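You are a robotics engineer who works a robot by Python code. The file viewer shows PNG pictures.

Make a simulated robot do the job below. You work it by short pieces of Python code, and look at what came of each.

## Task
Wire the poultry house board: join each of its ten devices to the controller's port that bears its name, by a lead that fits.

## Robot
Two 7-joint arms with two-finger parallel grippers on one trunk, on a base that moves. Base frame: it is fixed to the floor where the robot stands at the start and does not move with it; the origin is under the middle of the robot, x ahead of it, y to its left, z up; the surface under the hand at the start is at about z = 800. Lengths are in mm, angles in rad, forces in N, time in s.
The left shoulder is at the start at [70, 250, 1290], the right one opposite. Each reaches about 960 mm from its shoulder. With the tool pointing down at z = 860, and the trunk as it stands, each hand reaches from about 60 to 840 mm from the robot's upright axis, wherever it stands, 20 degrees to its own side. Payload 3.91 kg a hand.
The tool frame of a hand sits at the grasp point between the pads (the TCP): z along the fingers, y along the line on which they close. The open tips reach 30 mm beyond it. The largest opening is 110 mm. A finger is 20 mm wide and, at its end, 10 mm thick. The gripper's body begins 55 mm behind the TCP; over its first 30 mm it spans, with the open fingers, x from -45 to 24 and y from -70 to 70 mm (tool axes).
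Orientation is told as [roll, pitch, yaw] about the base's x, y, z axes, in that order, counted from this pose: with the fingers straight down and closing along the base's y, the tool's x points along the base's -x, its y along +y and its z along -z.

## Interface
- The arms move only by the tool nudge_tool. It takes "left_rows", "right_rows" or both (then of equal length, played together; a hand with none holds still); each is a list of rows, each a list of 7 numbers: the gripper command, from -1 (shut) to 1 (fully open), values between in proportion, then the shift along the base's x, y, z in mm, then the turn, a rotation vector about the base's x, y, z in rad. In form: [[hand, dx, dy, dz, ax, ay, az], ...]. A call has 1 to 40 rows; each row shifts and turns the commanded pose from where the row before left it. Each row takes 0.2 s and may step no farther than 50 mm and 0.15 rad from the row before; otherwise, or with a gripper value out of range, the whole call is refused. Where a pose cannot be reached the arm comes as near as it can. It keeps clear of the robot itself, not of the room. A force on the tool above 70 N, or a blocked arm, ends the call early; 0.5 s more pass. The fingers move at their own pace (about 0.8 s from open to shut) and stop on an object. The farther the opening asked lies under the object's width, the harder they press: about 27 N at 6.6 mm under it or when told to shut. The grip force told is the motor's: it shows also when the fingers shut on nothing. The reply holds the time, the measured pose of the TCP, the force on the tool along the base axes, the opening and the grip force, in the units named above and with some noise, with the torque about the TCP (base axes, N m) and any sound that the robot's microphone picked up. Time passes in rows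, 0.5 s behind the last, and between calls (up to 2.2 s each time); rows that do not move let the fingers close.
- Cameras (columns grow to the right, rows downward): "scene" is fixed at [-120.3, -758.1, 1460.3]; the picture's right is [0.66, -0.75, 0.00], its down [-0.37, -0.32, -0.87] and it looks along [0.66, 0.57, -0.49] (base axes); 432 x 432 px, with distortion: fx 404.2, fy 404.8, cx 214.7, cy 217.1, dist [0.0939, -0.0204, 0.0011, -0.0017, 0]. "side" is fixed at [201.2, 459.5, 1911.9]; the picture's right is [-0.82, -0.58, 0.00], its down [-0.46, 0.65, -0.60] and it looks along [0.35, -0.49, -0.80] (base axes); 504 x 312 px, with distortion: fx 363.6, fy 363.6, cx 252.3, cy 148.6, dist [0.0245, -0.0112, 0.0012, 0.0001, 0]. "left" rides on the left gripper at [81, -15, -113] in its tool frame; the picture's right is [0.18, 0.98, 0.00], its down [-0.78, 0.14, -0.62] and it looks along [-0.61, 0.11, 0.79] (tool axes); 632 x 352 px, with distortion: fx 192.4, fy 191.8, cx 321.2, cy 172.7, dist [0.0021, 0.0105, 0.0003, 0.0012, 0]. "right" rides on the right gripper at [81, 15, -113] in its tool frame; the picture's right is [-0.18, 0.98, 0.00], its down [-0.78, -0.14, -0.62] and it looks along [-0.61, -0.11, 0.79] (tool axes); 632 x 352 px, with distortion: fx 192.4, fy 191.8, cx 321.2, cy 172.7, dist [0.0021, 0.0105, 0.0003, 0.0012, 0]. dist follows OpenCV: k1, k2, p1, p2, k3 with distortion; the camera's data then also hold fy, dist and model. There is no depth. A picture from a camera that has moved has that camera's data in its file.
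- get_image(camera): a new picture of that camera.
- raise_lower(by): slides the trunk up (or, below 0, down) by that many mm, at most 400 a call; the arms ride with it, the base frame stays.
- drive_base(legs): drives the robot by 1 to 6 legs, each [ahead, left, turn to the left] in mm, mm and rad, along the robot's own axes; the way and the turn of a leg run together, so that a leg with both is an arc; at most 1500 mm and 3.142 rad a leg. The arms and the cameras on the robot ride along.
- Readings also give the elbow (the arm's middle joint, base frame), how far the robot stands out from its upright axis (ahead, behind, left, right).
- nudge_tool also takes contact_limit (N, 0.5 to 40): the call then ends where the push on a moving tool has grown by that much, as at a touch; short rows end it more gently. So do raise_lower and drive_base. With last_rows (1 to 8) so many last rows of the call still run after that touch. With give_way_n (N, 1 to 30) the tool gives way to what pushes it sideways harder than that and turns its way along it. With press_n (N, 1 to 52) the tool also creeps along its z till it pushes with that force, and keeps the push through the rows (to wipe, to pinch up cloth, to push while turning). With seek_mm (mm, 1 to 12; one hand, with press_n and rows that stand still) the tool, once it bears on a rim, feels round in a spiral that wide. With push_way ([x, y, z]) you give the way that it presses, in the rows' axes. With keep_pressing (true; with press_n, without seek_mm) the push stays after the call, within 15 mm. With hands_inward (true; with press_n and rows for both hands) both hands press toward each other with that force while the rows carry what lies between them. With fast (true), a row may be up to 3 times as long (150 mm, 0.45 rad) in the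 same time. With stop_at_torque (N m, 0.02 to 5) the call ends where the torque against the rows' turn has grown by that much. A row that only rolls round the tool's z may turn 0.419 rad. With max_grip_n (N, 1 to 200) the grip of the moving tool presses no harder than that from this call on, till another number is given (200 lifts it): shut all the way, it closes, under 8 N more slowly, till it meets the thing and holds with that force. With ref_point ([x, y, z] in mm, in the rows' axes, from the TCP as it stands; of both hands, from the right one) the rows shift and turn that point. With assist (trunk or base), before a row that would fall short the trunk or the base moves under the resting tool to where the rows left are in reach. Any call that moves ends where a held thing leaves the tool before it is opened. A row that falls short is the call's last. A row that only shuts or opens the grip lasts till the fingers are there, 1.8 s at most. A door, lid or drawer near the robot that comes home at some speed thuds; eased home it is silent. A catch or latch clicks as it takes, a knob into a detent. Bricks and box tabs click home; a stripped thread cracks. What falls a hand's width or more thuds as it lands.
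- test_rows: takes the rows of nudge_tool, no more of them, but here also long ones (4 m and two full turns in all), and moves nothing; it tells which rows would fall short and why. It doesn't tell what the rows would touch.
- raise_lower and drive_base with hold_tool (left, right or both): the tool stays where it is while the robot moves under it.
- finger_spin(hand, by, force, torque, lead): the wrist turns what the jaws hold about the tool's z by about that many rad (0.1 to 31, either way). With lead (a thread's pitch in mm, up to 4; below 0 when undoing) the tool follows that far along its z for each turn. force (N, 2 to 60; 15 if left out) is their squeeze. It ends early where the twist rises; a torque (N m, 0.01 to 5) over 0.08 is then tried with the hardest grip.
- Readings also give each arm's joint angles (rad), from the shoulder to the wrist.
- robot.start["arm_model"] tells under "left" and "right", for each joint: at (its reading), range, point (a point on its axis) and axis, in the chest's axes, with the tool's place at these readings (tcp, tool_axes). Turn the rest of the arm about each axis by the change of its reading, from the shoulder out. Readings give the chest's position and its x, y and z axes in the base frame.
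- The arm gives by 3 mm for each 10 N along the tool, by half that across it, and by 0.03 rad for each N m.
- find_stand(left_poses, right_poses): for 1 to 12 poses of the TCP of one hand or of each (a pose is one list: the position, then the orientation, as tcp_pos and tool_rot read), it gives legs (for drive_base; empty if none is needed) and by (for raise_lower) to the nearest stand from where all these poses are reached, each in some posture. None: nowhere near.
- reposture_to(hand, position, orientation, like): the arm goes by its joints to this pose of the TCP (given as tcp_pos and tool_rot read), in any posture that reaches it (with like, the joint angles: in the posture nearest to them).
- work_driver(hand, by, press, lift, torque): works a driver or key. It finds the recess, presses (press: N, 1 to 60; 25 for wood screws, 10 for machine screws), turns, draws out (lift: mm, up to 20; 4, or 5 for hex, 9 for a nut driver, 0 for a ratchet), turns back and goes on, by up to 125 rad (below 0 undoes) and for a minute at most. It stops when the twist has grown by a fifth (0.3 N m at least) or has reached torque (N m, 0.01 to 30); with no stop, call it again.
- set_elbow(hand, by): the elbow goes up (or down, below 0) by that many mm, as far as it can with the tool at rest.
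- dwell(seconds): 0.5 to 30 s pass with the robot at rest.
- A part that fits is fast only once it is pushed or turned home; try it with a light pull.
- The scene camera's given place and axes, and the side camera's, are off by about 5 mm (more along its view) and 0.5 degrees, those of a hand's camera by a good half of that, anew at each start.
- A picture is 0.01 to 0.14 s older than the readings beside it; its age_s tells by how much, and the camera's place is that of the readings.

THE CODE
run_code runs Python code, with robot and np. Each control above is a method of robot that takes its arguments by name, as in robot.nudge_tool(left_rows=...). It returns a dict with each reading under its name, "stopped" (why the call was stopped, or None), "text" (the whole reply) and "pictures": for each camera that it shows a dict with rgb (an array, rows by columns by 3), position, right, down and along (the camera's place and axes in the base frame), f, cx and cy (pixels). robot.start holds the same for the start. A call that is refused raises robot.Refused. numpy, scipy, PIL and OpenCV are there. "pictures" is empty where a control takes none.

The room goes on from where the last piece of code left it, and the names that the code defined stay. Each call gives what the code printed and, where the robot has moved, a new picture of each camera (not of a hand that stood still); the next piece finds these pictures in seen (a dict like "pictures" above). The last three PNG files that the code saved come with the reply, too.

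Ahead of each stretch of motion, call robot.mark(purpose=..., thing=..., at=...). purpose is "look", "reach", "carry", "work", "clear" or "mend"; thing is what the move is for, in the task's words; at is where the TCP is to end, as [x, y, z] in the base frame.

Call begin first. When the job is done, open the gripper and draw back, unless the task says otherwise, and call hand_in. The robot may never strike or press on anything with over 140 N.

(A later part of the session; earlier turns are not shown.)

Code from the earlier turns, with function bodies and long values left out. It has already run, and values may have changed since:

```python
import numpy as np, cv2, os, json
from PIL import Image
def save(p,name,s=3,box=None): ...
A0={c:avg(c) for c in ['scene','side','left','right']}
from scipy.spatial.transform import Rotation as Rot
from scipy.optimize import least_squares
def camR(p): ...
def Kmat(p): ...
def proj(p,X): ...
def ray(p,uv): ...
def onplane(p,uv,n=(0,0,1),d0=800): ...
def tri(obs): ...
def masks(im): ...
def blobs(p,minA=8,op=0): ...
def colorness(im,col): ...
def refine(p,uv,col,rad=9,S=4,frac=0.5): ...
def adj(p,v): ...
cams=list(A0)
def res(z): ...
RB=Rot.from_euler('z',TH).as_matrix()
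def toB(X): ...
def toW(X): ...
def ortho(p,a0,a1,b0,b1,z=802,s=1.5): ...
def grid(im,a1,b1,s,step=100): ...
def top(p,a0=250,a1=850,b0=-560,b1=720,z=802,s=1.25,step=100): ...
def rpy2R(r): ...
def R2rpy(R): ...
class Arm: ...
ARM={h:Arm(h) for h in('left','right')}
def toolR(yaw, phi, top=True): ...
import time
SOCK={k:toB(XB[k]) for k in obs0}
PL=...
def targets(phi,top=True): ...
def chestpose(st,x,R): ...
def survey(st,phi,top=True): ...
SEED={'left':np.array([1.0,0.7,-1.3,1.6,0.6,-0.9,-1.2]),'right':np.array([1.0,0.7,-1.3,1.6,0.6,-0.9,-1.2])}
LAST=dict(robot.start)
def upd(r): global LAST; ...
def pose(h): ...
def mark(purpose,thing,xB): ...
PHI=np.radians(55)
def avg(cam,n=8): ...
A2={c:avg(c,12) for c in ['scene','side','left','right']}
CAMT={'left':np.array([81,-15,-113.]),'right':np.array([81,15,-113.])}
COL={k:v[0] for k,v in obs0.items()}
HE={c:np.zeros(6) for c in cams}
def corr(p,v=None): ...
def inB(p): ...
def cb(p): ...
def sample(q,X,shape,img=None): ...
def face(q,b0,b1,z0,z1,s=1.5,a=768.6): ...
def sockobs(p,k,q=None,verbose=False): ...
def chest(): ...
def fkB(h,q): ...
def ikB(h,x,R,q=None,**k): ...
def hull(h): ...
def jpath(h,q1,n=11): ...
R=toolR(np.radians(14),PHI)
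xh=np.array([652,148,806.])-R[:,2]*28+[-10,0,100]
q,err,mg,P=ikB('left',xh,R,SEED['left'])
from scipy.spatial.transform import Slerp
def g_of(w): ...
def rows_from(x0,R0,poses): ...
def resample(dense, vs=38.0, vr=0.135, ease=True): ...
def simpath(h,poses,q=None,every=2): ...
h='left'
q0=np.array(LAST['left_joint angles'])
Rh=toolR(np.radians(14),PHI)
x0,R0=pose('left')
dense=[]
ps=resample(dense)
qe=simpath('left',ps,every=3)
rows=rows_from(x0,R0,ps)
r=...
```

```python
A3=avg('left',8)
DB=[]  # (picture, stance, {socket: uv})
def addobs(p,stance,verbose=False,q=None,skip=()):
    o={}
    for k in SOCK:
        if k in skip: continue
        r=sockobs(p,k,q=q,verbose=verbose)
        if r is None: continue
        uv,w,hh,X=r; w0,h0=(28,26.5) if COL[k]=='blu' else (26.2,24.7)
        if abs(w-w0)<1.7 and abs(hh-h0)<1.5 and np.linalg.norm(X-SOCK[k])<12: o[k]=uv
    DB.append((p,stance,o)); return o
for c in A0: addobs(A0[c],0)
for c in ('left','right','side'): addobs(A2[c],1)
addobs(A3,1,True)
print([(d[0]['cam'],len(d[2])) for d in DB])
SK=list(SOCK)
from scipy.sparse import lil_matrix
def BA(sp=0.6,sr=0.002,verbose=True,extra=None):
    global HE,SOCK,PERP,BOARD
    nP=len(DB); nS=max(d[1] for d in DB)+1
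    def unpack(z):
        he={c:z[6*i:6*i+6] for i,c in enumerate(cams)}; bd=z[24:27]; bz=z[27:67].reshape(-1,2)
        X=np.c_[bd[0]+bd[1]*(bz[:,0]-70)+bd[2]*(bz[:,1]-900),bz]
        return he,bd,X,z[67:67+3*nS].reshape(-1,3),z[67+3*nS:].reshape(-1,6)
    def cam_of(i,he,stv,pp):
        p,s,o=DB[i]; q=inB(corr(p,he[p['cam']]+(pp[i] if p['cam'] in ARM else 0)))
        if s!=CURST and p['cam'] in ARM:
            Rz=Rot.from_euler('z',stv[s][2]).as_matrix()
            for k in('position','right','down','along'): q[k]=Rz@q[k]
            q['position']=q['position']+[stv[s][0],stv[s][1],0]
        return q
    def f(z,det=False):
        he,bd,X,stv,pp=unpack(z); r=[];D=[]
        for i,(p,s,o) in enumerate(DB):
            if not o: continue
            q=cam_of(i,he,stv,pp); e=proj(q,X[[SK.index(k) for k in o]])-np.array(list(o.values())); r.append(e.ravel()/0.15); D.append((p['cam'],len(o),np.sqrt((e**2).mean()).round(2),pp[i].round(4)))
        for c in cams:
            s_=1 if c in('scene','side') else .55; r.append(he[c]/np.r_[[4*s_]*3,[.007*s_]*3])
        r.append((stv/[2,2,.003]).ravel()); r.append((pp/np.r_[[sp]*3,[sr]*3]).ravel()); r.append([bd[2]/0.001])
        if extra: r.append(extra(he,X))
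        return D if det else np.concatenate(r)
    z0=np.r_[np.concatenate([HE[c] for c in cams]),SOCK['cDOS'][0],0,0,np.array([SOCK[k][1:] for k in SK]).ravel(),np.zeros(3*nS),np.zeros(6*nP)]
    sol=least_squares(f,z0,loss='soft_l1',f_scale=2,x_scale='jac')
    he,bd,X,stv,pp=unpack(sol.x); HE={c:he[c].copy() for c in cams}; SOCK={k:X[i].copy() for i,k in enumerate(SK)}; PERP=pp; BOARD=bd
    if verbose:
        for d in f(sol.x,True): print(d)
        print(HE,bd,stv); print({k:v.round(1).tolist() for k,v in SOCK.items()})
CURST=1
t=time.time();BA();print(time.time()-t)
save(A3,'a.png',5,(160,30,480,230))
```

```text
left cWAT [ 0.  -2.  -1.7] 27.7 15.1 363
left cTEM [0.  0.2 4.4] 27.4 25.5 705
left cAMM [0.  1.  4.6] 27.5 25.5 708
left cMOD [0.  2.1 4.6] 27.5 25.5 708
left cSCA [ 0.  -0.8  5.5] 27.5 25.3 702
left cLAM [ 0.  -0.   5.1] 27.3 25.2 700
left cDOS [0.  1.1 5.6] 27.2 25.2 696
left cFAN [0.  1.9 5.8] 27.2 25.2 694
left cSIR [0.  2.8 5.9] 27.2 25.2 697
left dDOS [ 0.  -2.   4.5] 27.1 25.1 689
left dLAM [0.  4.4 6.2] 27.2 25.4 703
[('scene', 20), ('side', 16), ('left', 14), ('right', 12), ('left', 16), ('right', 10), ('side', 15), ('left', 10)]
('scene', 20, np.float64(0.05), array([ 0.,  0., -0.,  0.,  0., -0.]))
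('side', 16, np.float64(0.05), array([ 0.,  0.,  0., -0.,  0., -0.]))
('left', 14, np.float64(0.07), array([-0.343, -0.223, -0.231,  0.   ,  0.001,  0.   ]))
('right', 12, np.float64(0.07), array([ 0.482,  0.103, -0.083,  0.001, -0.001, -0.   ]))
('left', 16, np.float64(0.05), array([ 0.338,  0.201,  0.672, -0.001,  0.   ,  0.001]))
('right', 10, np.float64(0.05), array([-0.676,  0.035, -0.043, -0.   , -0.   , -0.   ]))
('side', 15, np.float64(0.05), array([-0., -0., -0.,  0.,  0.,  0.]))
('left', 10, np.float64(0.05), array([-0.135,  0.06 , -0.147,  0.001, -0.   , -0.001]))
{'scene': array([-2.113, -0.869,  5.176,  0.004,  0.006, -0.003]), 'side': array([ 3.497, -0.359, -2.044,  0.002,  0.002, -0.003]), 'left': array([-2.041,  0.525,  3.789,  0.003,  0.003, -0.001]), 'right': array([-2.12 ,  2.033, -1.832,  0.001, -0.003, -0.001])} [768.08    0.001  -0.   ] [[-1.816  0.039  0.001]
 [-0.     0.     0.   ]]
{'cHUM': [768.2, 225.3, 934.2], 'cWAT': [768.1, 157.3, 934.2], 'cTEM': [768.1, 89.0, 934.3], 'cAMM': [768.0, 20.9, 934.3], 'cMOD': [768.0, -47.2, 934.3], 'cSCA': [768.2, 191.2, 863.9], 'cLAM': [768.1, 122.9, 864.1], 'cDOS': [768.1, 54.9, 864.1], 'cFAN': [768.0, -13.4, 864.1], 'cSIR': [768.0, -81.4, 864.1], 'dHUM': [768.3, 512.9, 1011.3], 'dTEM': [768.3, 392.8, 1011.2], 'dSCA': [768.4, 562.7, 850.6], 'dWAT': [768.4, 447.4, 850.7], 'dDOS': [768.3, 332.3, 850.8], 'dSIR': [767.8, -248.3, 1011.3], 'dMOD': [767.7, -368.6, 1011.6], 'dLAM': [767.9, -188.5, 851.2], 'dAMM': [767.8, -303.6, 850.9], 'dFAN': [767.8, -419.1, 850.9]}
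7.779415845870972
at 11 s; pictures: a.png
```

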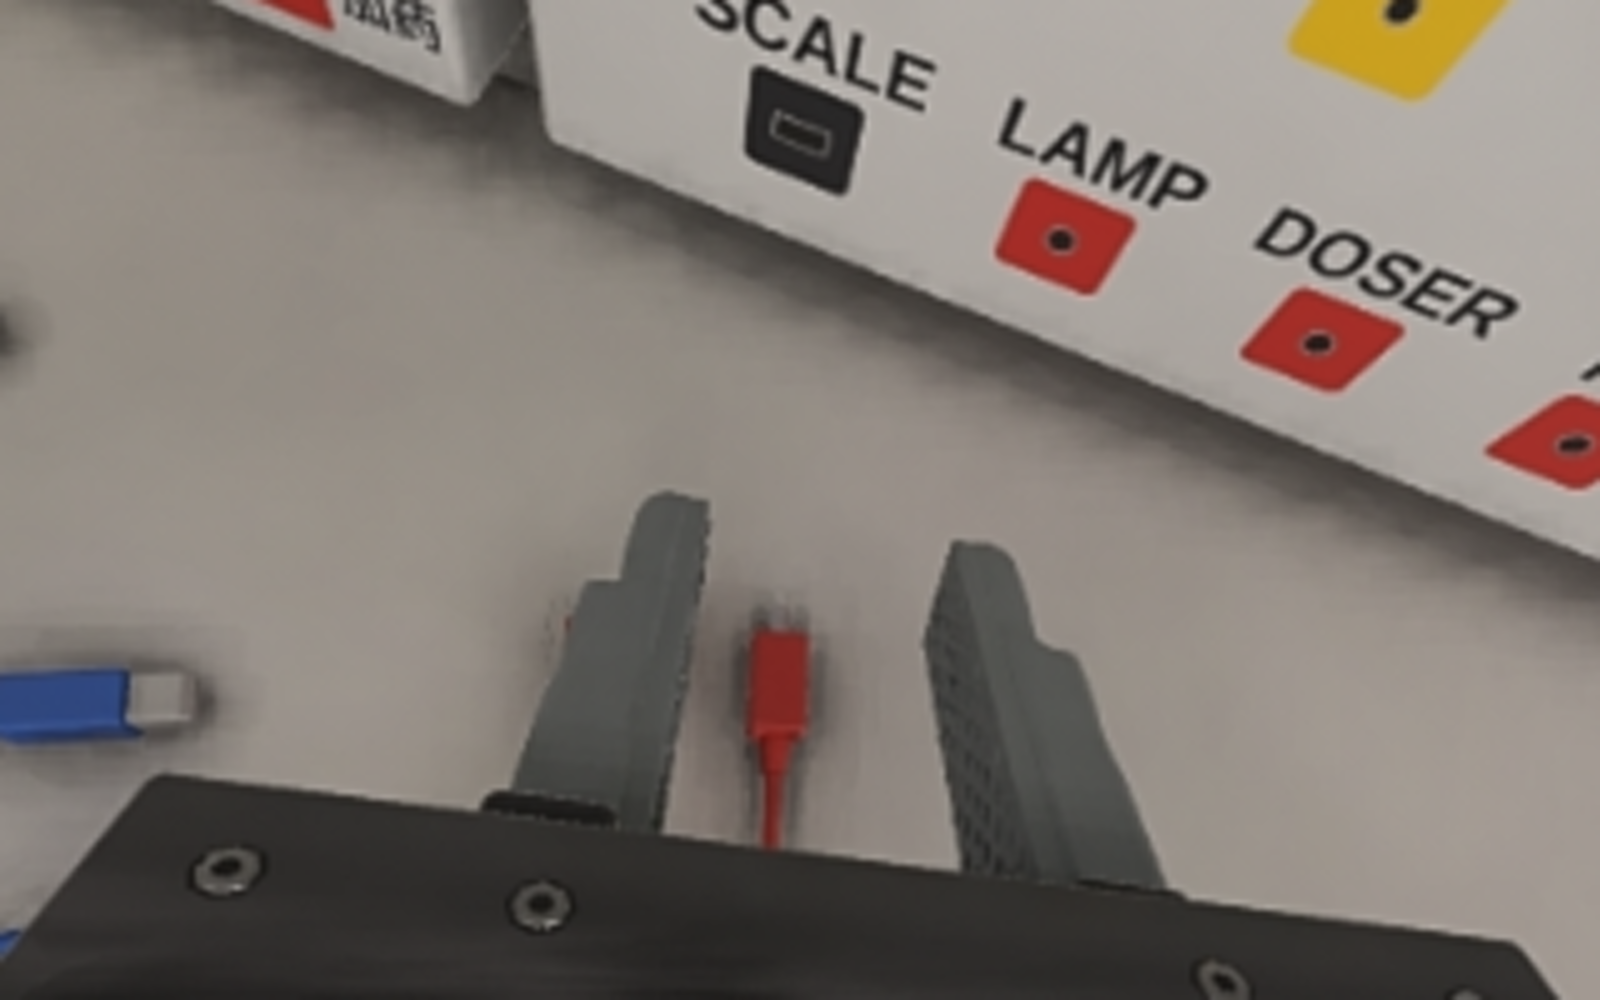

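```python
from scipy.spatial import ConvexHull
from scipy.special import erf
def camDB(i):
    p,s,o=DB[i]; return inB(corr(p,HE[p['cam']]+(PERP[i] if p['cam'] in ARM else 0)))
def pnp(p,verbose=False):
    # corrected camera of a new hand picture, tied to the sockets it shows
    q=cb(p); o={}
    for it in range(2):
        o={}
        for k in SOCK:
            if k in USED: continue
            r=sockobs(p,k,q=q)
            if r is None: continue
            uv,w,hh,X=r; w0,h0=(28,26.5) if COL[k]=='blu' else (26.2,24.7)
            if abs(w-w0)<1.5 and abs(hh-h0)<1.3 and np.linalg.norm(X-SOCK[k])<(8 if it==0 else 3): o[k]=uv
        if not o: break
        X=np.array([SOCK[k] for k in o]);U=np.array(list(o.values()))
        f=lambda v: np.r_[(proj(inB(corr(p,HE[p['cam']]+v)),X)-U).ravel()/0.15,v/np.r_[[.7]*3,[.002]*3]]
        v=least_squares(f,np.zeros(6),loss='soft_l1',x_scale='jac').x; q=inB(corr(p,HE[p['cam']]+v))
    if verbose and o: print('pnp',list(o),v.round(4),np.abs(f(v)[:-6]*.15).max().round(2))
    q['nobs']=len(o); q['obs']=o
    return q
USED=set()
def chroma(im,col):
    f=im.astype(float)
    if col=='blk': return -f.mean(2)
    return colorness(im,col)/(f.max(2)+25)
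def sdpoly(pts,G):
    eq=ConvexHull(pts).equations; return -(G@eq[:,:2].T+eq[:,2]).max(1)
def boxpts(L,W,H): return np.array([[x,y,z] for x in(-L,0) for y in(-W/2,W/2) for z in(-H/2,H/2)])
def conepts(x0,r0,x1,r1):
    t=np.linspace(0,2*np.pi,10,endpoint=False); return np.vstack([np.c_[np.full(10,x),r*np.cos(t),r*np.sin(t)] for x,r in((x0,r0),(x1,r1))])
def silh(q,x,R,dims,G,sig):
    L,W,H=dims[:3]
    parts=[boxpts(L,W,H),conepts(-L+2,3.8,-L-10,2.4),conepts(-L-8,1.9,-L-22,1.9)]
    sd=np.max([sdpoly(proj(q,x+P@R.T),G) for P in parts],0)
    return .5*(1+erf(sd/sig/2**.5))
def window(q,x,R,dims,col,pad=3):
    L,W,H=dims[:3]; uv=proj(q,x+boxpts(L+6,W,H)@R.T); Hh,Ww=q['rgb'].shape[:2]
    u0,v0=np.maximum(np.floor(uv.min(0)-pad-2).astype(int),0);u1,v1=np.minimum(np.ceil(uv.max(0)+pad+2).astype(int),[Ww-1,Hh-1])
    vv,uu=np.mgrid[v0:v1+1,u0:u1+1]; G=np.c_[uu.ravel(),vv.ravel()].astype(float); m=sdpoly(uv,G)>-pad
    return G[m],chroma(q['rgb'][v0:v1+1,u0:u1+1],col).ravel()[m]
def Rz(y): return Rot.from_euler('z',y).as_matrix()
SIG={'left':.6,'right':1.0,'scene':.7,'side':.7}
def silres(q,x,R,dims,G,c):
    s=silh(q,x,R,dims,G,SIG[q['cam']]); A=np.c_[s,np.ones(len(s))]; k=np.linalg.lstsq(A,c,rcond=None)[0]
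    return (A@k-c)/max(c.std()*2,1e-6)
def fitdims(views,col,x,yaw,dims):
    z=np.r_[x,yaw,dims]
    for it in range(3):
        Ws=[window(q,z[:3],Rz(z[3]),z[4:],col) for q in views]
        z=least_squares(lambda z:np.concatenate([silres(q,z[:3],Rz(z[3]),z[4:],*w) for q,w in zip(views,Ws)]),z,x_scale=[1,1,1,.05,1,1,1],diff_step=1e-5).x
    return z
V={'sc':camDB(0),'si':camDB(1),'l2':camDB(4),'r2':camDB(5),'l3':camDB(7),'si2':camDB(6)}
for k,col,vs in [('R1a','red','sc si l2 r2 l3'),('R3a','red','sc si r2'),('Y2a','yel','sc si l2 r2'),('Y3b','yel','sc si l2 r2'),('Y3a','yel','sc si l2 r2'),('Ba','blu','sc si l2 l3'),('Kb','blk','sc l2 l3'),('Ka','blk','sc l2 l3')]:
    a,b,y=PL[k]; y=np.radians(y); x=np.array([a,b,806.])+Rz(y)@[14,0,0]
    z=fitdims([V[v] for v in vs.split()],col,x,y,[26,14,12]); print(k,z[:3].round(1),np.degrees(z[3]).round(1),z[4:].round(1),'bottom',(z[2]-z[6]/2).round(1))
```

```text
R1a [667.  152.5 805.2] 18.2 [28.  14.3  9.4] bottom 800.5
R3a [474.2  20.1 805.6] 119.4 [26.9 13.7 10.3] bottom 800.5
Y2a [ 637.4 -120.9  805.7] 26.1 [28.3 13.4 10.9] bottom 800.2
Y3b [ 639.8 -316.9  805.2] -13.3 [27.3 13.2 11.1] bottom 799.6
Y3a [ 648.4 -271.   805.4] -11.3 [27.3 12.9 11.5] bottom 799.6
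Ba [590.  292.6 806.6] -63.6 [24.8 14.3  8.7] bottom 802.2
Kb [663.6 383.  805.6] -58.2 [26.4 16.5  7.9] bottom 801.6
Ka [691.7 420.1 804.4] -47.4 [27.2 16.  10.1] bottom 799.4
at 11 s; pictures: none, as the robot has not moved
```

```python
def mount(h):
    s=-1 if h=='left' else 1; c=np.array([81,14.6*s,-113.]); al=np.array([0,0,-8.])-c; al/=np.linalg.norm(al)
    rt=np.array([-c[1],c[0],0]); rt/=np.linalg.norm(rt); return c,np.array([rt,np.cross(al,rt),al])
print(mount('left'),mount('right'))
def toolof(q):
    # tool pose (board frame) from a corrected camera
    h=q['cam']; v=HE[h]; Rn=Rot.from_rotvec(v[3:]).as_matrix().T@camR(q); pn=q['position']-Rn.T@v[:3]
    c,M=mount(h); R=Rn.T@M; return pn-R@c,R
def draw(q,polys,box,s=8,name=None,img=None):
    im=cv2.resize(np.ascontiguousarray((q['rgb'] if img is None else img)[box[1]:box[3],box[0]:box[2]]),None,fx=s,fy=s,interpolation=cv2.INTER_CUBIC)
    for P,col in polys:
        uv=(proj(q,P)-box[:2]+.5)*s-.5
        if len(uv)==1: cv2.drawMarker(im,tuple(int(round(v)) for v in uv[0]),col,cv2.MARKER_CROSS,11,1)
        else: cv2.polylines(im,[np.round(uv*16).astype(np.int32)],False,col,1,cv2.LINE_AA,4)
    if name: Image.fromarray(im).save(name)
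    return im
def fingerpolys(x,R,w):
    return [(x+np.array([[10,s*w/2,-30],[10,s*w/2,30],[-10,s*w/2,30],[-10,s*w/2,-30]])@R.T,(0,255,255)) for s in(-1,1)]
def boxpolys(x,R,dims,col=(0,255,0)):
    L,W,H=dims[:3]; t=np.array([[0,-1,1],[0,1,1],[-1,1,1],[-1,-1,1],[0,-1,1],[0,-1,-1],[0,1,-1],[0,1,1]])*[L,W/2,H/2]
    return [(x+t@R.T,col)]
q=V['l3']; xt,Rt=toolof(q); print(xt,pose('left')[0],Rot.from_matrix(Rt@pose('left')[1].T).as_rotvec())
draw(q,fingerpolys(xt,Rt,38)+boxpolys(np.array([667,152.5,805.3]),Rz(np.radians(18.2)),[28,14,10.5]),(260,115,400,215),10,'a.png')
# elbow prediction
for cen in(0,0.005,0.02):
    qq=q0.copy()
    for x,R,g in ps: qq,err,mg,P=ikB('left',x,R,qq,it=10,center=cen)
    print(cen,qq.round(2))
print(LAST['left_joint angles'])
qq=np.array(LAST['left_joint angles']); Rg=toolR(np.radians(18),PHI)
for dz in range(0,101,20):
    qq,err,mg,P=ikB('left',xh+[10,0,-dz],Rg,qq,it=10,center=0); print(qq.round(2),fkB('left',qq)[2][3].round())
```

```text
(array([  81. ,  -14.6, -113. ]), array([[ 0.177,  0.984,  0.   ],
       [-0.775,  0.14 , -0.617],
       [-0.607,  0.109,  0.787]])) (array([  81. ,   14.6, -113. ]), array([[-0.177,  0.984,  0.   ],
       [-0.775, -0.14 , -0.617],
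       [-0.607, -0.109,  0.787]]))
[619.024 141.315 919.067] [619.004 142.277 920.3  ] [-0.    -0.001 -0.001]
0 [ 0.65  0.58 -0.93  2.04 -0.03 -1.57 -1.95]
0.005 [ 0.66  0.59 -0.95  2.04 -0.02 -1.57 -1.94]
0.02 [ 0.72  0.62 -1.03  2.04  0.02 -1.57 -1.87]
[0.625, 0.576, -0.916, 2.039, -0.044, -1.566, -1.967]
[ 0.65  0.53 -0.91  1.99 -0.07 -1.62 -1.94] [299. 398. 925.]
[ 0.62  0.53 -0.93  1.96 -0.09 -1.58 -1.92] [292. 399. 919.]
[ 0.6   0.53 -0.94  1.94 -0.12 -1.54 -1.9 ] [285. 399. 914.]
[ 0.58  0.53 -0.95  1.91 -0.14 -1.5  -1.88] [279. 398. 909.]
[ 0.56  0.53 -0.97  1.87 -0.16 -1.47 -1.85] [273. 397. 904.]
[ 0.54  0.53 -0.98  1.84 -0.19 -1.43 -1.83] [268. 395. 900.]
at 11 s; pictures: a.png
```

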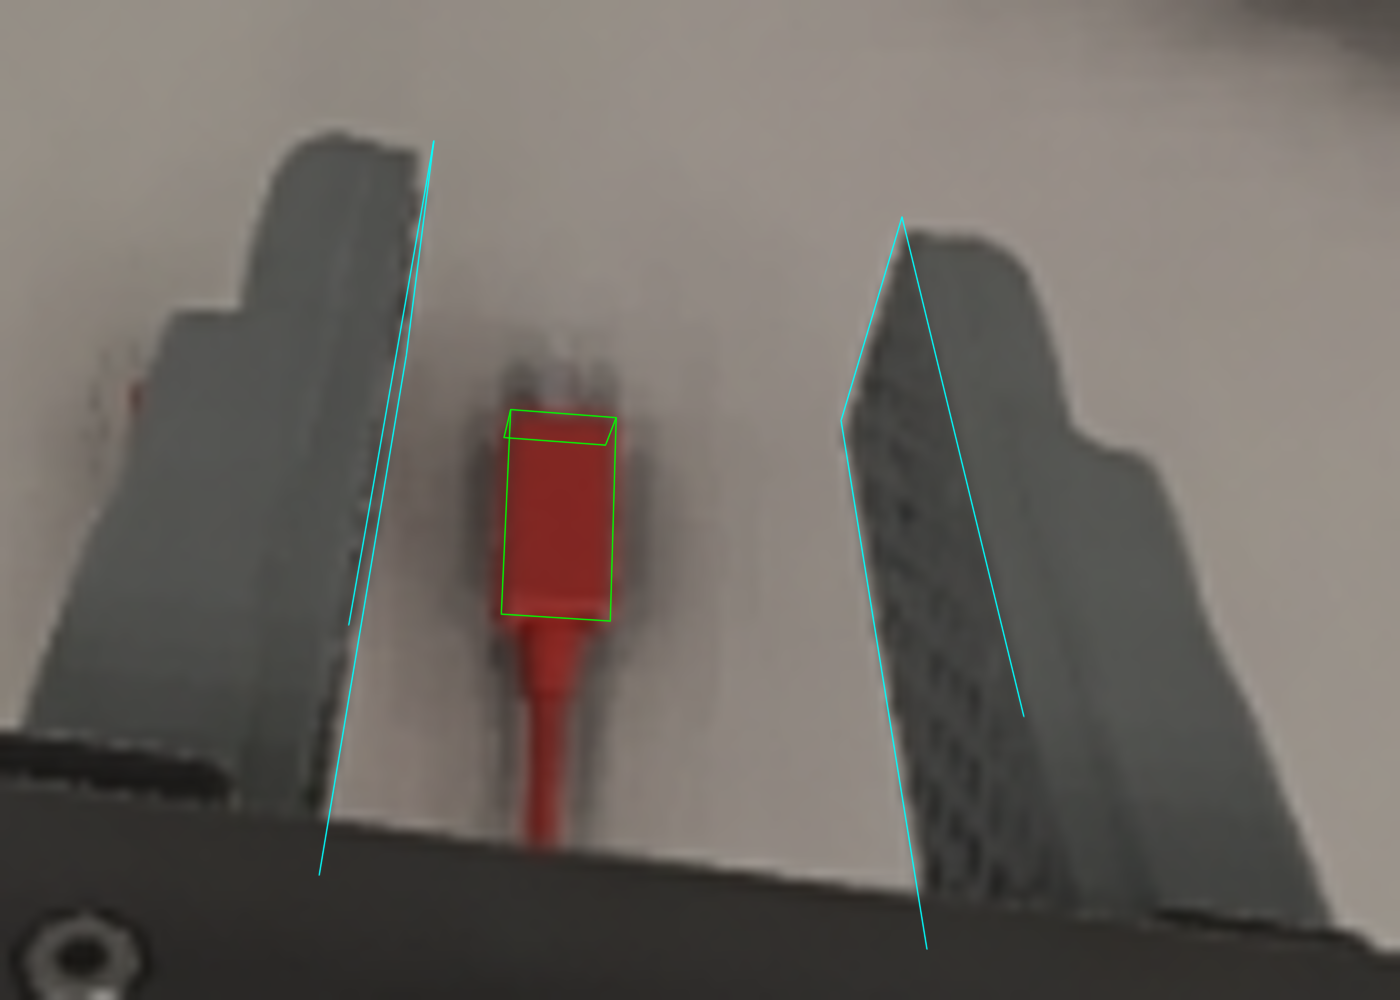

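```python
ZT=800.0
def graspTCP(xp,yaw,back=15.5,clear=0.6,phi=None):
    R=toolR(yaw,PHI if phi is None else phi); C=np.array([xp[0],xp[1],ZT+clear])+Rz(yaw)@[-back,0,0]
    return C-R@[-10,0,30],R
CMD={'left':(xh.copy(),Rh.copy())}; GR={'left':g_of(38),'right':1.0}
def short(r,h):
    x,R=pose(h); print('t',LAST['time_s'],'stop',r['stopped'],'| tcp',x.round(1),'F',toB(LAST[h+'_force']).round(1),'w',LAST[h+'_grip_width'],'gf',LAST[h+'_gripper_force'],'q',np.round(LAST[h+'_joint angles'],2),'elb',toB(LAST[h+'_elbow']).round())
    for l in r['text'].split('\n'):
        if not l.startswith(('time_s','left_','right_','trunk','robot x','stands','chest','left joints','right joints')) or 'mean' in l: print('   >>',l)
def run(h,poses,**kw):
    x0,R0=CMD[h]; rows=rows_from(x0,R0,poses)
    r=upd(robot.nudge_tool(**{h+'_rows':rows},**kw)); GR[h]=poses[-1][2]
    CMD[h]=(poses[-1][0].copy(),poses[-1][1].copy()) if not r['stopped'] and 'press_n' not in kw else pose(h)
    short(r,h); return r
def line(x0,R0,x1,R1,g0,g1,n=30):
    sl=Slerp([0,1],Rot.from_matrix([R0,R1])); return [(x0+(x1-x0)*t,sl(t).as_matrix(),g0+(g1-g0)*t) for t in np.linspace(0,1,n)]
xg,Rg=graspTCP([667,152.5],np.radians(18.2)); print(xg)
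mark('reach','red lead for LAMP, first plug',xg)
r=upd(robot.set_elbow(hand='left',by=120)); short(r,'left')
r=run('left',resample(line(*CMD['left'],xg+[0,0,7],Rg,GR['left'],g_of(32)),vs=30))
A4=avg('left',4); q=pnp(A4,True); print(toolof(q)[0],CMD['left'][0])
save(A4,'a.png',6,(230,70,430,220))
```

```text
[634.379 141.775 825.999]
t 12.5 stop None | tcp [618.9 143.8 920.7] F [ 0.9 -1.3 -0.6] w 37.5 gf 0.0 q [ 1.05  0.72 -1.44  2.04  0.17 -1.54 -1.57] elb [ 351.  458. 1045.]
t 14.1 stop None | tcp [632.5 142.5 832.9] F [-0.4 -0.3  0. ] w 32.7 gf 0.0 q [ 0.94  0.64 -1.48  1.85  0.04 -1.48 -1.46] elb [ 347.  434. 1007.]
pnp ['cFAN'] [ 0.258  1.282 -0.059  0.001 -0.    -0.001] 0.02
[631.973 140.745 831.464] [634.379 141.775 832.999]
at 14 s; pictures: scene, left, side, a.png
```

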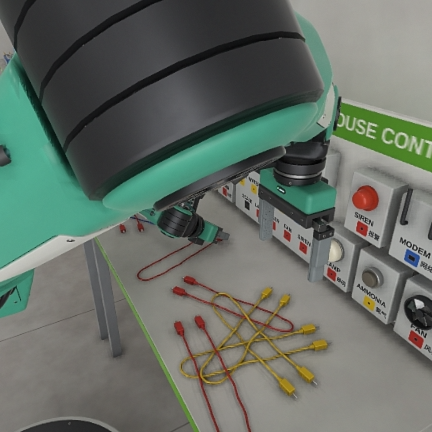

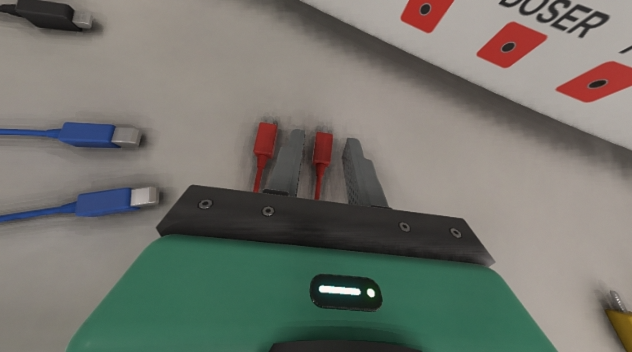

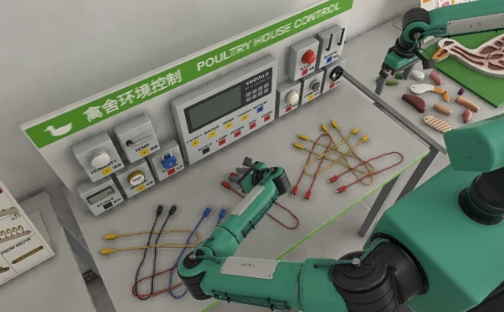

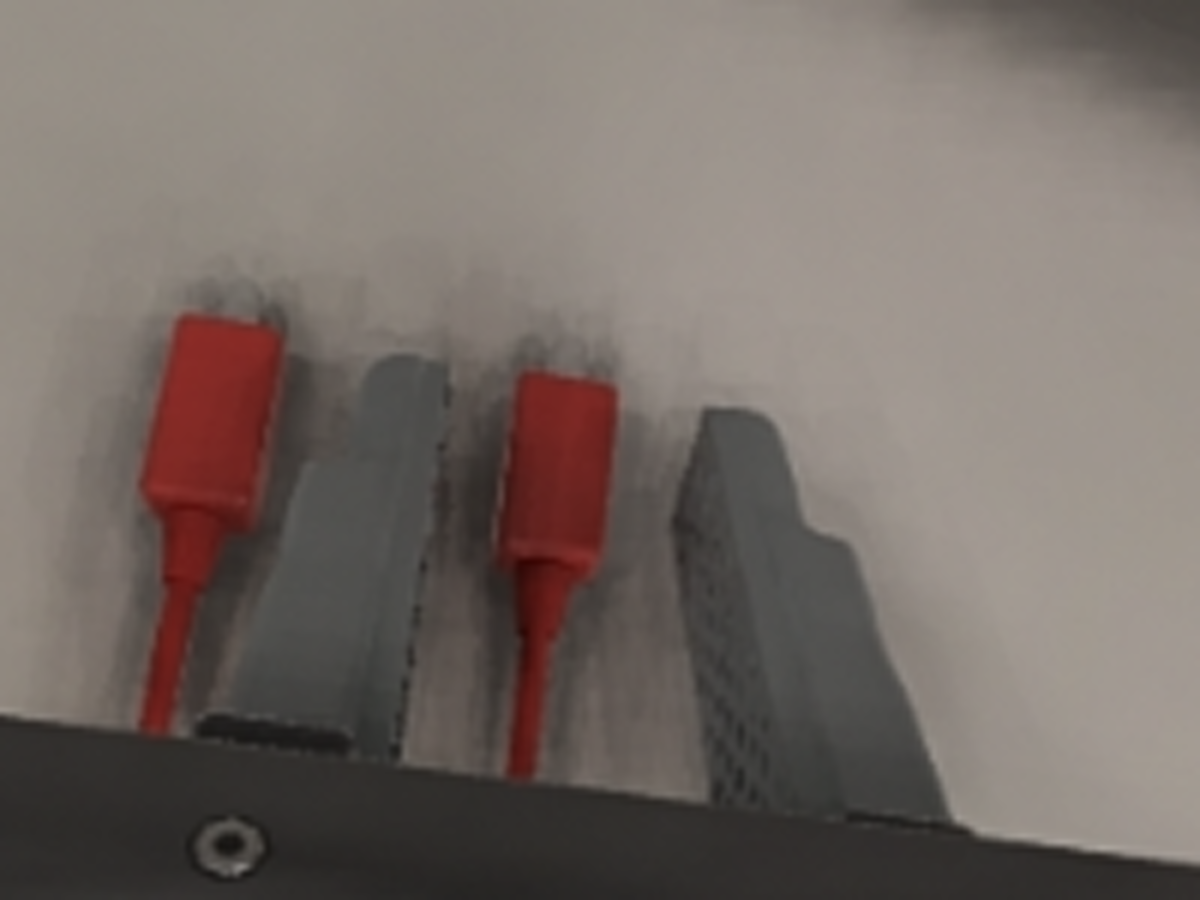

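```python
o=addobs(A4,1,True)
q=cb(A4)
z=fitdims([V[v] for v in 'sc si l2 r2 l3'.split()]+[pnp(A4)],'red',np.array([667,152.5,805.3]),np.radians(18.2),[28,14,10.5]); print(z,np.degrees(z[3]))
xg,Rg=graspTCP(z[:2],z[3]); print(xg)
x0,R0=CMD['left']
ps=[(x0+(xg+[1,0.3,0]-x0)*np.array([min(1,(i+1)/3),min(1,(i+1)/3),0])+[0,0,-1.5*(i+1)],Rg,GR['left']) for i in range(6)]
r=run('left',ps,contact_limit=2.5); print(r['text'])
A5=avg('left',4); print(toolof(cb(A5))[0],toolof(pnp(A5,True))[0])
```

```text
left cLAM [ 0.  -0.1 -1.8] 27.5 19.9 526
left cDOS [0.  1.3 1.7] 27.7 25.7 719
left cFAN [0.  2.2 1. ] 27.1 24.5 668
[667.055 152.492 805.262   0.316  28.064  14.132   9.688] 18.082103154906818
[634.412 141.834 825.999]
t 16.1 stop stopped in row 6 (left hand): the force on the tool changed by as much as was asked; the commanded pose now lies on the row's line, as far along as the tool got | tcp [634.5 143.3 824.9] F [-0.1 -1.   0.6] w 32.7 gf 0.5 q [ 0.94  0.64 -1.49  1.84  0.03 -1.46 -1.46] elb [ 340.  434. 1003.]
   >> stopped in row 6 (left hand): the force on the tool changed by as much as was asked; the commanded pose now lies on the row's line, as far along as the tool got
time_s: 16.1
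left_tcp_pos: [645.2, -82.6, 824.9]
left_tool_rot: [-0.003, 0.962, 3.107]
left_force: [-0.4, -0.9, 0.6]
left_wrist_torque: [-0.01, -0.02, 0.02]
left_grip_width: 32.7
left_gripper_force: 0.5
left_joint angles: [0.937, 0.641, -1.489, 1.836, 0.026, -1.461, -1.461]
left_elbow: [467.7, 291.1, 1003.4]
right_tcp_pos: [334.5, -499.1, 1131.9]
right_tool_rot: [0.001, 0.003, -0.356]
right_force: [0.0, -0.4, -0.3]
right_wrist_torque: [0.02, 0.0, 0.03]
right_grip_width: 110.0
right_gripper_force: 0.0
right_joint angles: [-0.487, 2.292, 0.548, 2.051, -1.025, 1.248, -2.384]
right_elbow: [-0.4, -621.8, 1432.1]
left joints allow a turn about the tool's z of: [2.269, -4.363]
trunk travel left (down, up): [-633.0, 307.0]
robot x, y, heading: [-11.4, -33.3, -0.357]
stands out: [668.0, 290.0, 543.0, 632.0]
chest position: [-8.9, -39.7, 1197.4]
chest axes: [[0.9375, -0.348, -0.0034], [0.348, 0.9375, 0.0005], [0.003, -0.0017, 1.0]]
stopped in row 6 (left hand): the force on the tool changed by as much as was asked; the commanded pose now lies on the row's line, as far along as the tool got
[635.126 144.21  825.635] [635.126 144.21  825.635]
at 16 s; pictures: scene, left, side
```

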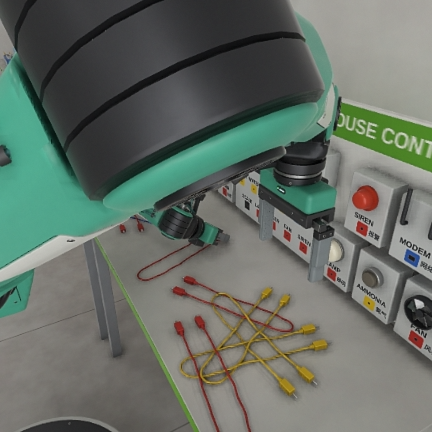

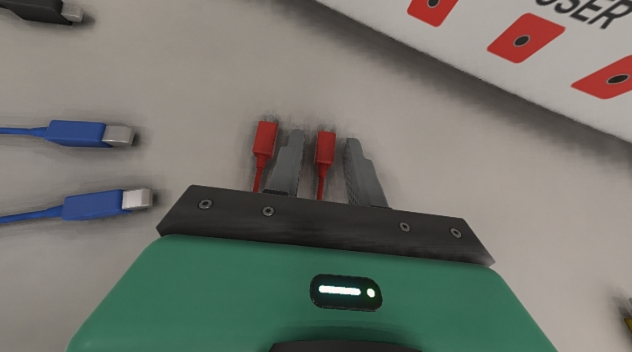

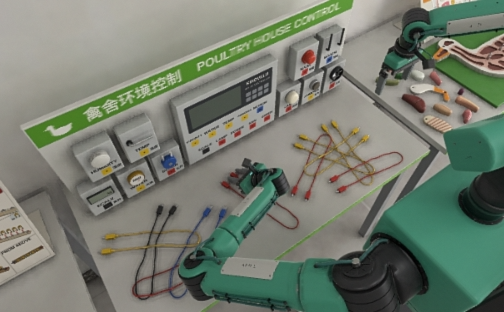

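```python
x0,R0=CMD['left']; CMD['left']=(np.array([635.2,142.1,824.9]),Rg)
r=run('left',[(CMD['left'][0]+[0,0,0.5],Rg,-1)])
A6=avg('left',6); q6=cb(A6); xt,Rt=toolof(q6); print(xt)
draw(q6,fingerpolys(xt,Rt,14),(275,100,375,200),10,'a.png')
```

```text
t 16.6 stop None | tcp [635.4 143.1 825.7] F [0.1 0.1 0.1] w 13.9 gf 27.6 q [ 0.94  0.64 -1.49  1.83  0.03 -1.46 -1.46] elb [ 344.  432. 1003.]
[635.263 144.637 824.097]
at 17 s; pictures: scene, left, side, a.png
```

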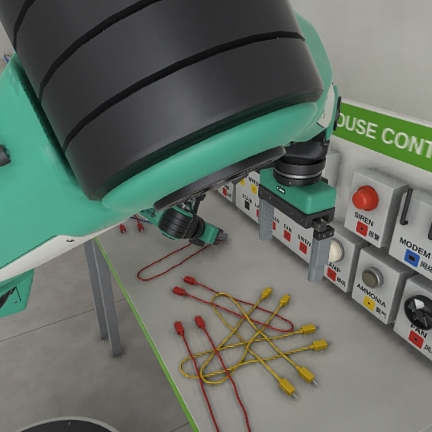

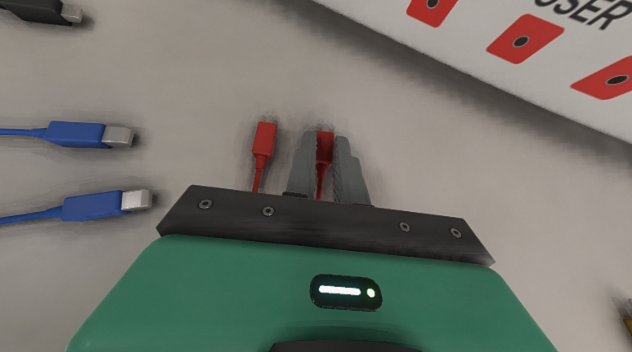

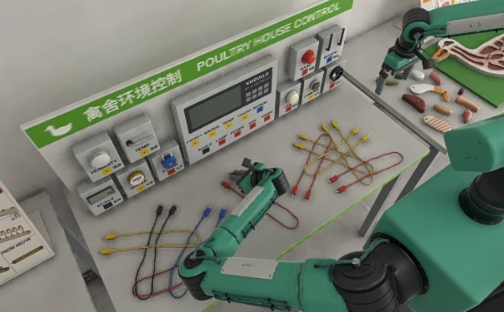

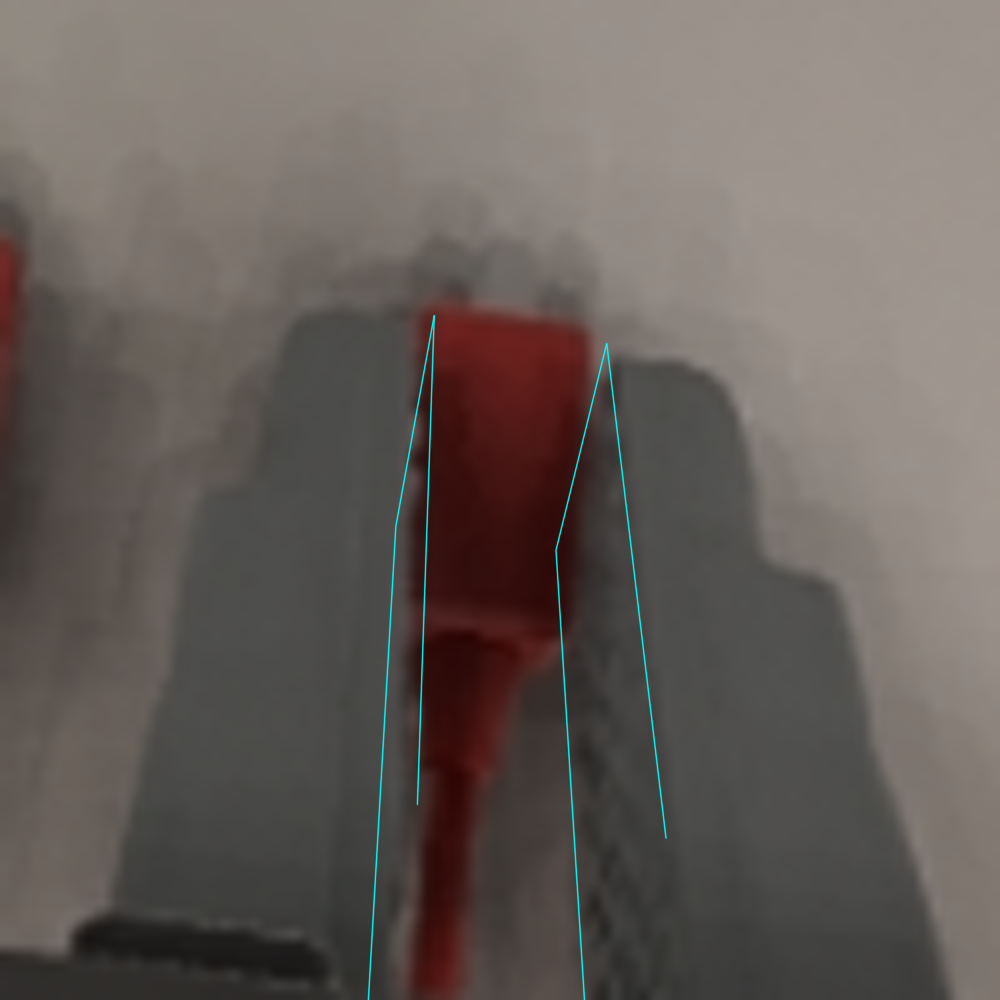

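```python
RG0=toolR(0,PHI)
def gripcam(p):
    # camera in the grip frame G (origin TCP, x along the held plug, z up)
    h=p['cam']; c,M=mount(h); q=dict(p); q['position']=RG0@c; q['right'],q['down'],q['along']=M@RG0.T; return corr(q)
def plan(h,wps,vs=38.,vr=0.135,round_=45.,start=None):
    # wps: list of (x,R or None,g or None); corners rounded; turn and grip spread between the given ones
    x0,R0=CMD[h] if start is None else start[:2]; g0=GR[h] if start is None else start[2]
    P=[x0]+[np.array(w[0],float) for w in wps]; Ls=np.r_[0,np.cumsum([np.linalg.norm(P[i+1]-P[i])+1e-3 for i in range(len(P)-1)])]
    s=np.linspace(0,Ls[-1],400); P=np.array(P); X=np.c_[[np.interp(s,Ls,P[:,i]) for i in range(3)]].T
    for i in range(1,len(P)-1):
        r=min(round_,(Ls[i]-Ls[i-1])*.5,(Ls[i+1]-Ls[i])*.5); m=np.abs(s-Ls[i])<r; t=((s[m]-Ls[i]+r)/(2*r))[:,None]
        A=P[i]+(P[i-1]-P[i])*r/(Ls[i]-Ls[i-1]);B=P[i]+(P[i+1]-P[i])*r/(Ls[i+1]-Ls[i]); X[m]=(1-t)**2*A+2*t*(1-t)*P[i]+t*t*B
    kr=[(0,R0)]+[(Ls[i+1],w[1]) for i,w in enumerate(wps) if w[1] is not None]
    if kr[-1][0]<Ls[-1]: kr.append((Ls[-1],kr[-1][1]))
    # orientation as (heading of tool y about z, rest), so that a leaning hand swings round the vertical
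    def hd(R): return np.arctan2(R[0,1],-R[1,1])
    ys=np.unwrap([hd(R) for _,R in kr]); ks=[k for k,_ in kr]
    rest=Slerp(ks,Rot.from_matrix([Rz(-y)@R for y,(_,R) in zip(ys,kr)]))(s).as_matrix(); yy=np.interp(s,ks,ys)
    kg=[(0,g0)]+[(Ls[i+1],w[2]) for i,w in enumerate(wps) if w[2] is not None]
    G=np.interp(s,[k for k,_ in kg],[g for _,g in kg])
    return resample([(X[i],Rz(yy[i])@rest[i],G[i]) for i in range(len(s))],vs,vr)
def check(h,poses,q=None,quiet=False):
    q=np.array(LAST[h+'_joint angles']) if q is None else q; E=[];M=[];Er=[];DQ=[]
    for x,R,g in poses:
        qn,err,mg,P=ikB(h,x,R,q,it=10,center=0); DQ.append(np.abs(qn-q).max()); q=qn; E.append(fkB(h,q)[2][3]); M.append(mg); Er.append(err)
    E=np.array(E); t=robot.test_rows(**{h+'_rows':rows_from(*CMD[h],poses[:40])})['text']
    if not quiet: print('rows',len(poses),'min margin %.2f'%min(M),'max err %.1f'%max(Er),'max dq %.2f'%max(DQ),'elbow z min %.0f'%E[:,2].min(),'end q',q.round(2),'elbow',E[-1].round(),'|',t)
    return t=='every row is in reach' and E[:,2].min()>900
PH_NOM=np.array([34.3,0,-20.4])
def inhand(p,col,dims,z=-20.4,show=None):
    g=gripcam(p); L,W,H=dims; s=5
    xs=np.arange(-15,55,1/s); ys=np.arange(-14,14,1/s); Xg,Yg=np.meshgrid(xs,ys,indexing='ij')
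    im=sample(g,np.c_[Xg.ravel(),Yg.ravel(),np.full(Xg.size,z+H/2)],Xg.shape); return im,xs,ys
im,xs,ys=inhand(A6,'red',(28,14,10)); c=chroma(im,'red')
print(np.c_[xs[::5],c[:,(np.abs(ys)<3)].mean(1)[::5],im[:,np.abs(ys)<3,0].mean(1)[::5]].round(2)[15:62].T)
g=gripcam(A6); draw(g,boxpolys(PH_NOM,np.eye(3),(28,14,10)),(275,100,375,200),10,'a.png')
h='left'; x0=CMD[h][0]; xs_=SOCK['dLAM']-PH_NOM-[45,0,0]
ps=plan(h,[(x0+[0,-5,75],None,None),(xs_+[-15,70,40],RG0,None),(xs_,RG0,None)],round_=70)
if check(h,ps):
    mark('carry','red lead, plug to the LAMP device',xs_); r=run(h,ps)
    A7=avg('left',6); save(A7,'b.png',6,(230,50,430,200))
```

```text
[[ -0.     1.     2.     3.     4.     5.     6.     7.     8.     9.    10.    11.    12.    13.    14.    15.    16.    17.    18.    19.    20.
   21.    22.    23.    24.    25.    26.    27.    28.    29.    30.    31.    32.    33.    34.    35.    36.    37.    38.    39.    40.    41.
   42.    43.    44.    45.    46.  ]
 [  0.5    0.5    0.5    0.5    0.5    0.53   0.56   0.46   0.45   0.48   0.5    0.49   0.49   0.49   0.49   0.49   0.5    0.5    0.51   0.51   0.51
    0.51   0.52   0.52   0.52   0.53   0.54   0.54   0.54   0.55   0.55   0.56   0.56   0.56   0.51   0.32   0.14   0.06   0.04   0.04   0.04   0.05
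    0.04   0.05   0.05   0.05   0.05]
 [ 61.43  59.07  55.83  53.4   52.13  50.83  52.87  75.5   71.13  57.67  50.97  51.27  51.    51.53  52.33  54.03  54.87  56.77  58.97  61.9   63.73
   66.5   69.57  72.5   76.3   79.37  83.17  87.57  90.57  93.13  97.87 101.9  105.57 105.73 100.67 107.83 113.13 105.43 105.8  108.97 112.2  115.47
  123.13 132.47 135.5  137.57 139.2 ]]
rows 12 min margin 0.35 max err 0.0 max dq 0.12 elbow z min 1011 end q [ 1.09 -0.06 -1.51  1.27  0.13 -1.34 -1.66] elbow [ 429.  166. 1014.] | every row is in reach
t 19.6 stop None | tcp [ 688.2 -188.9  871.3] F [ 0.6  1.2 -0.6] w 13.9 gf 27.1 q [ 1.08 -0.05 -1.5   1.28  0.12 -1.34 -1.66] elb [ 427.  169. 1011.]
at 20 s; pictures: scene, left, side, a.png, b.png
```

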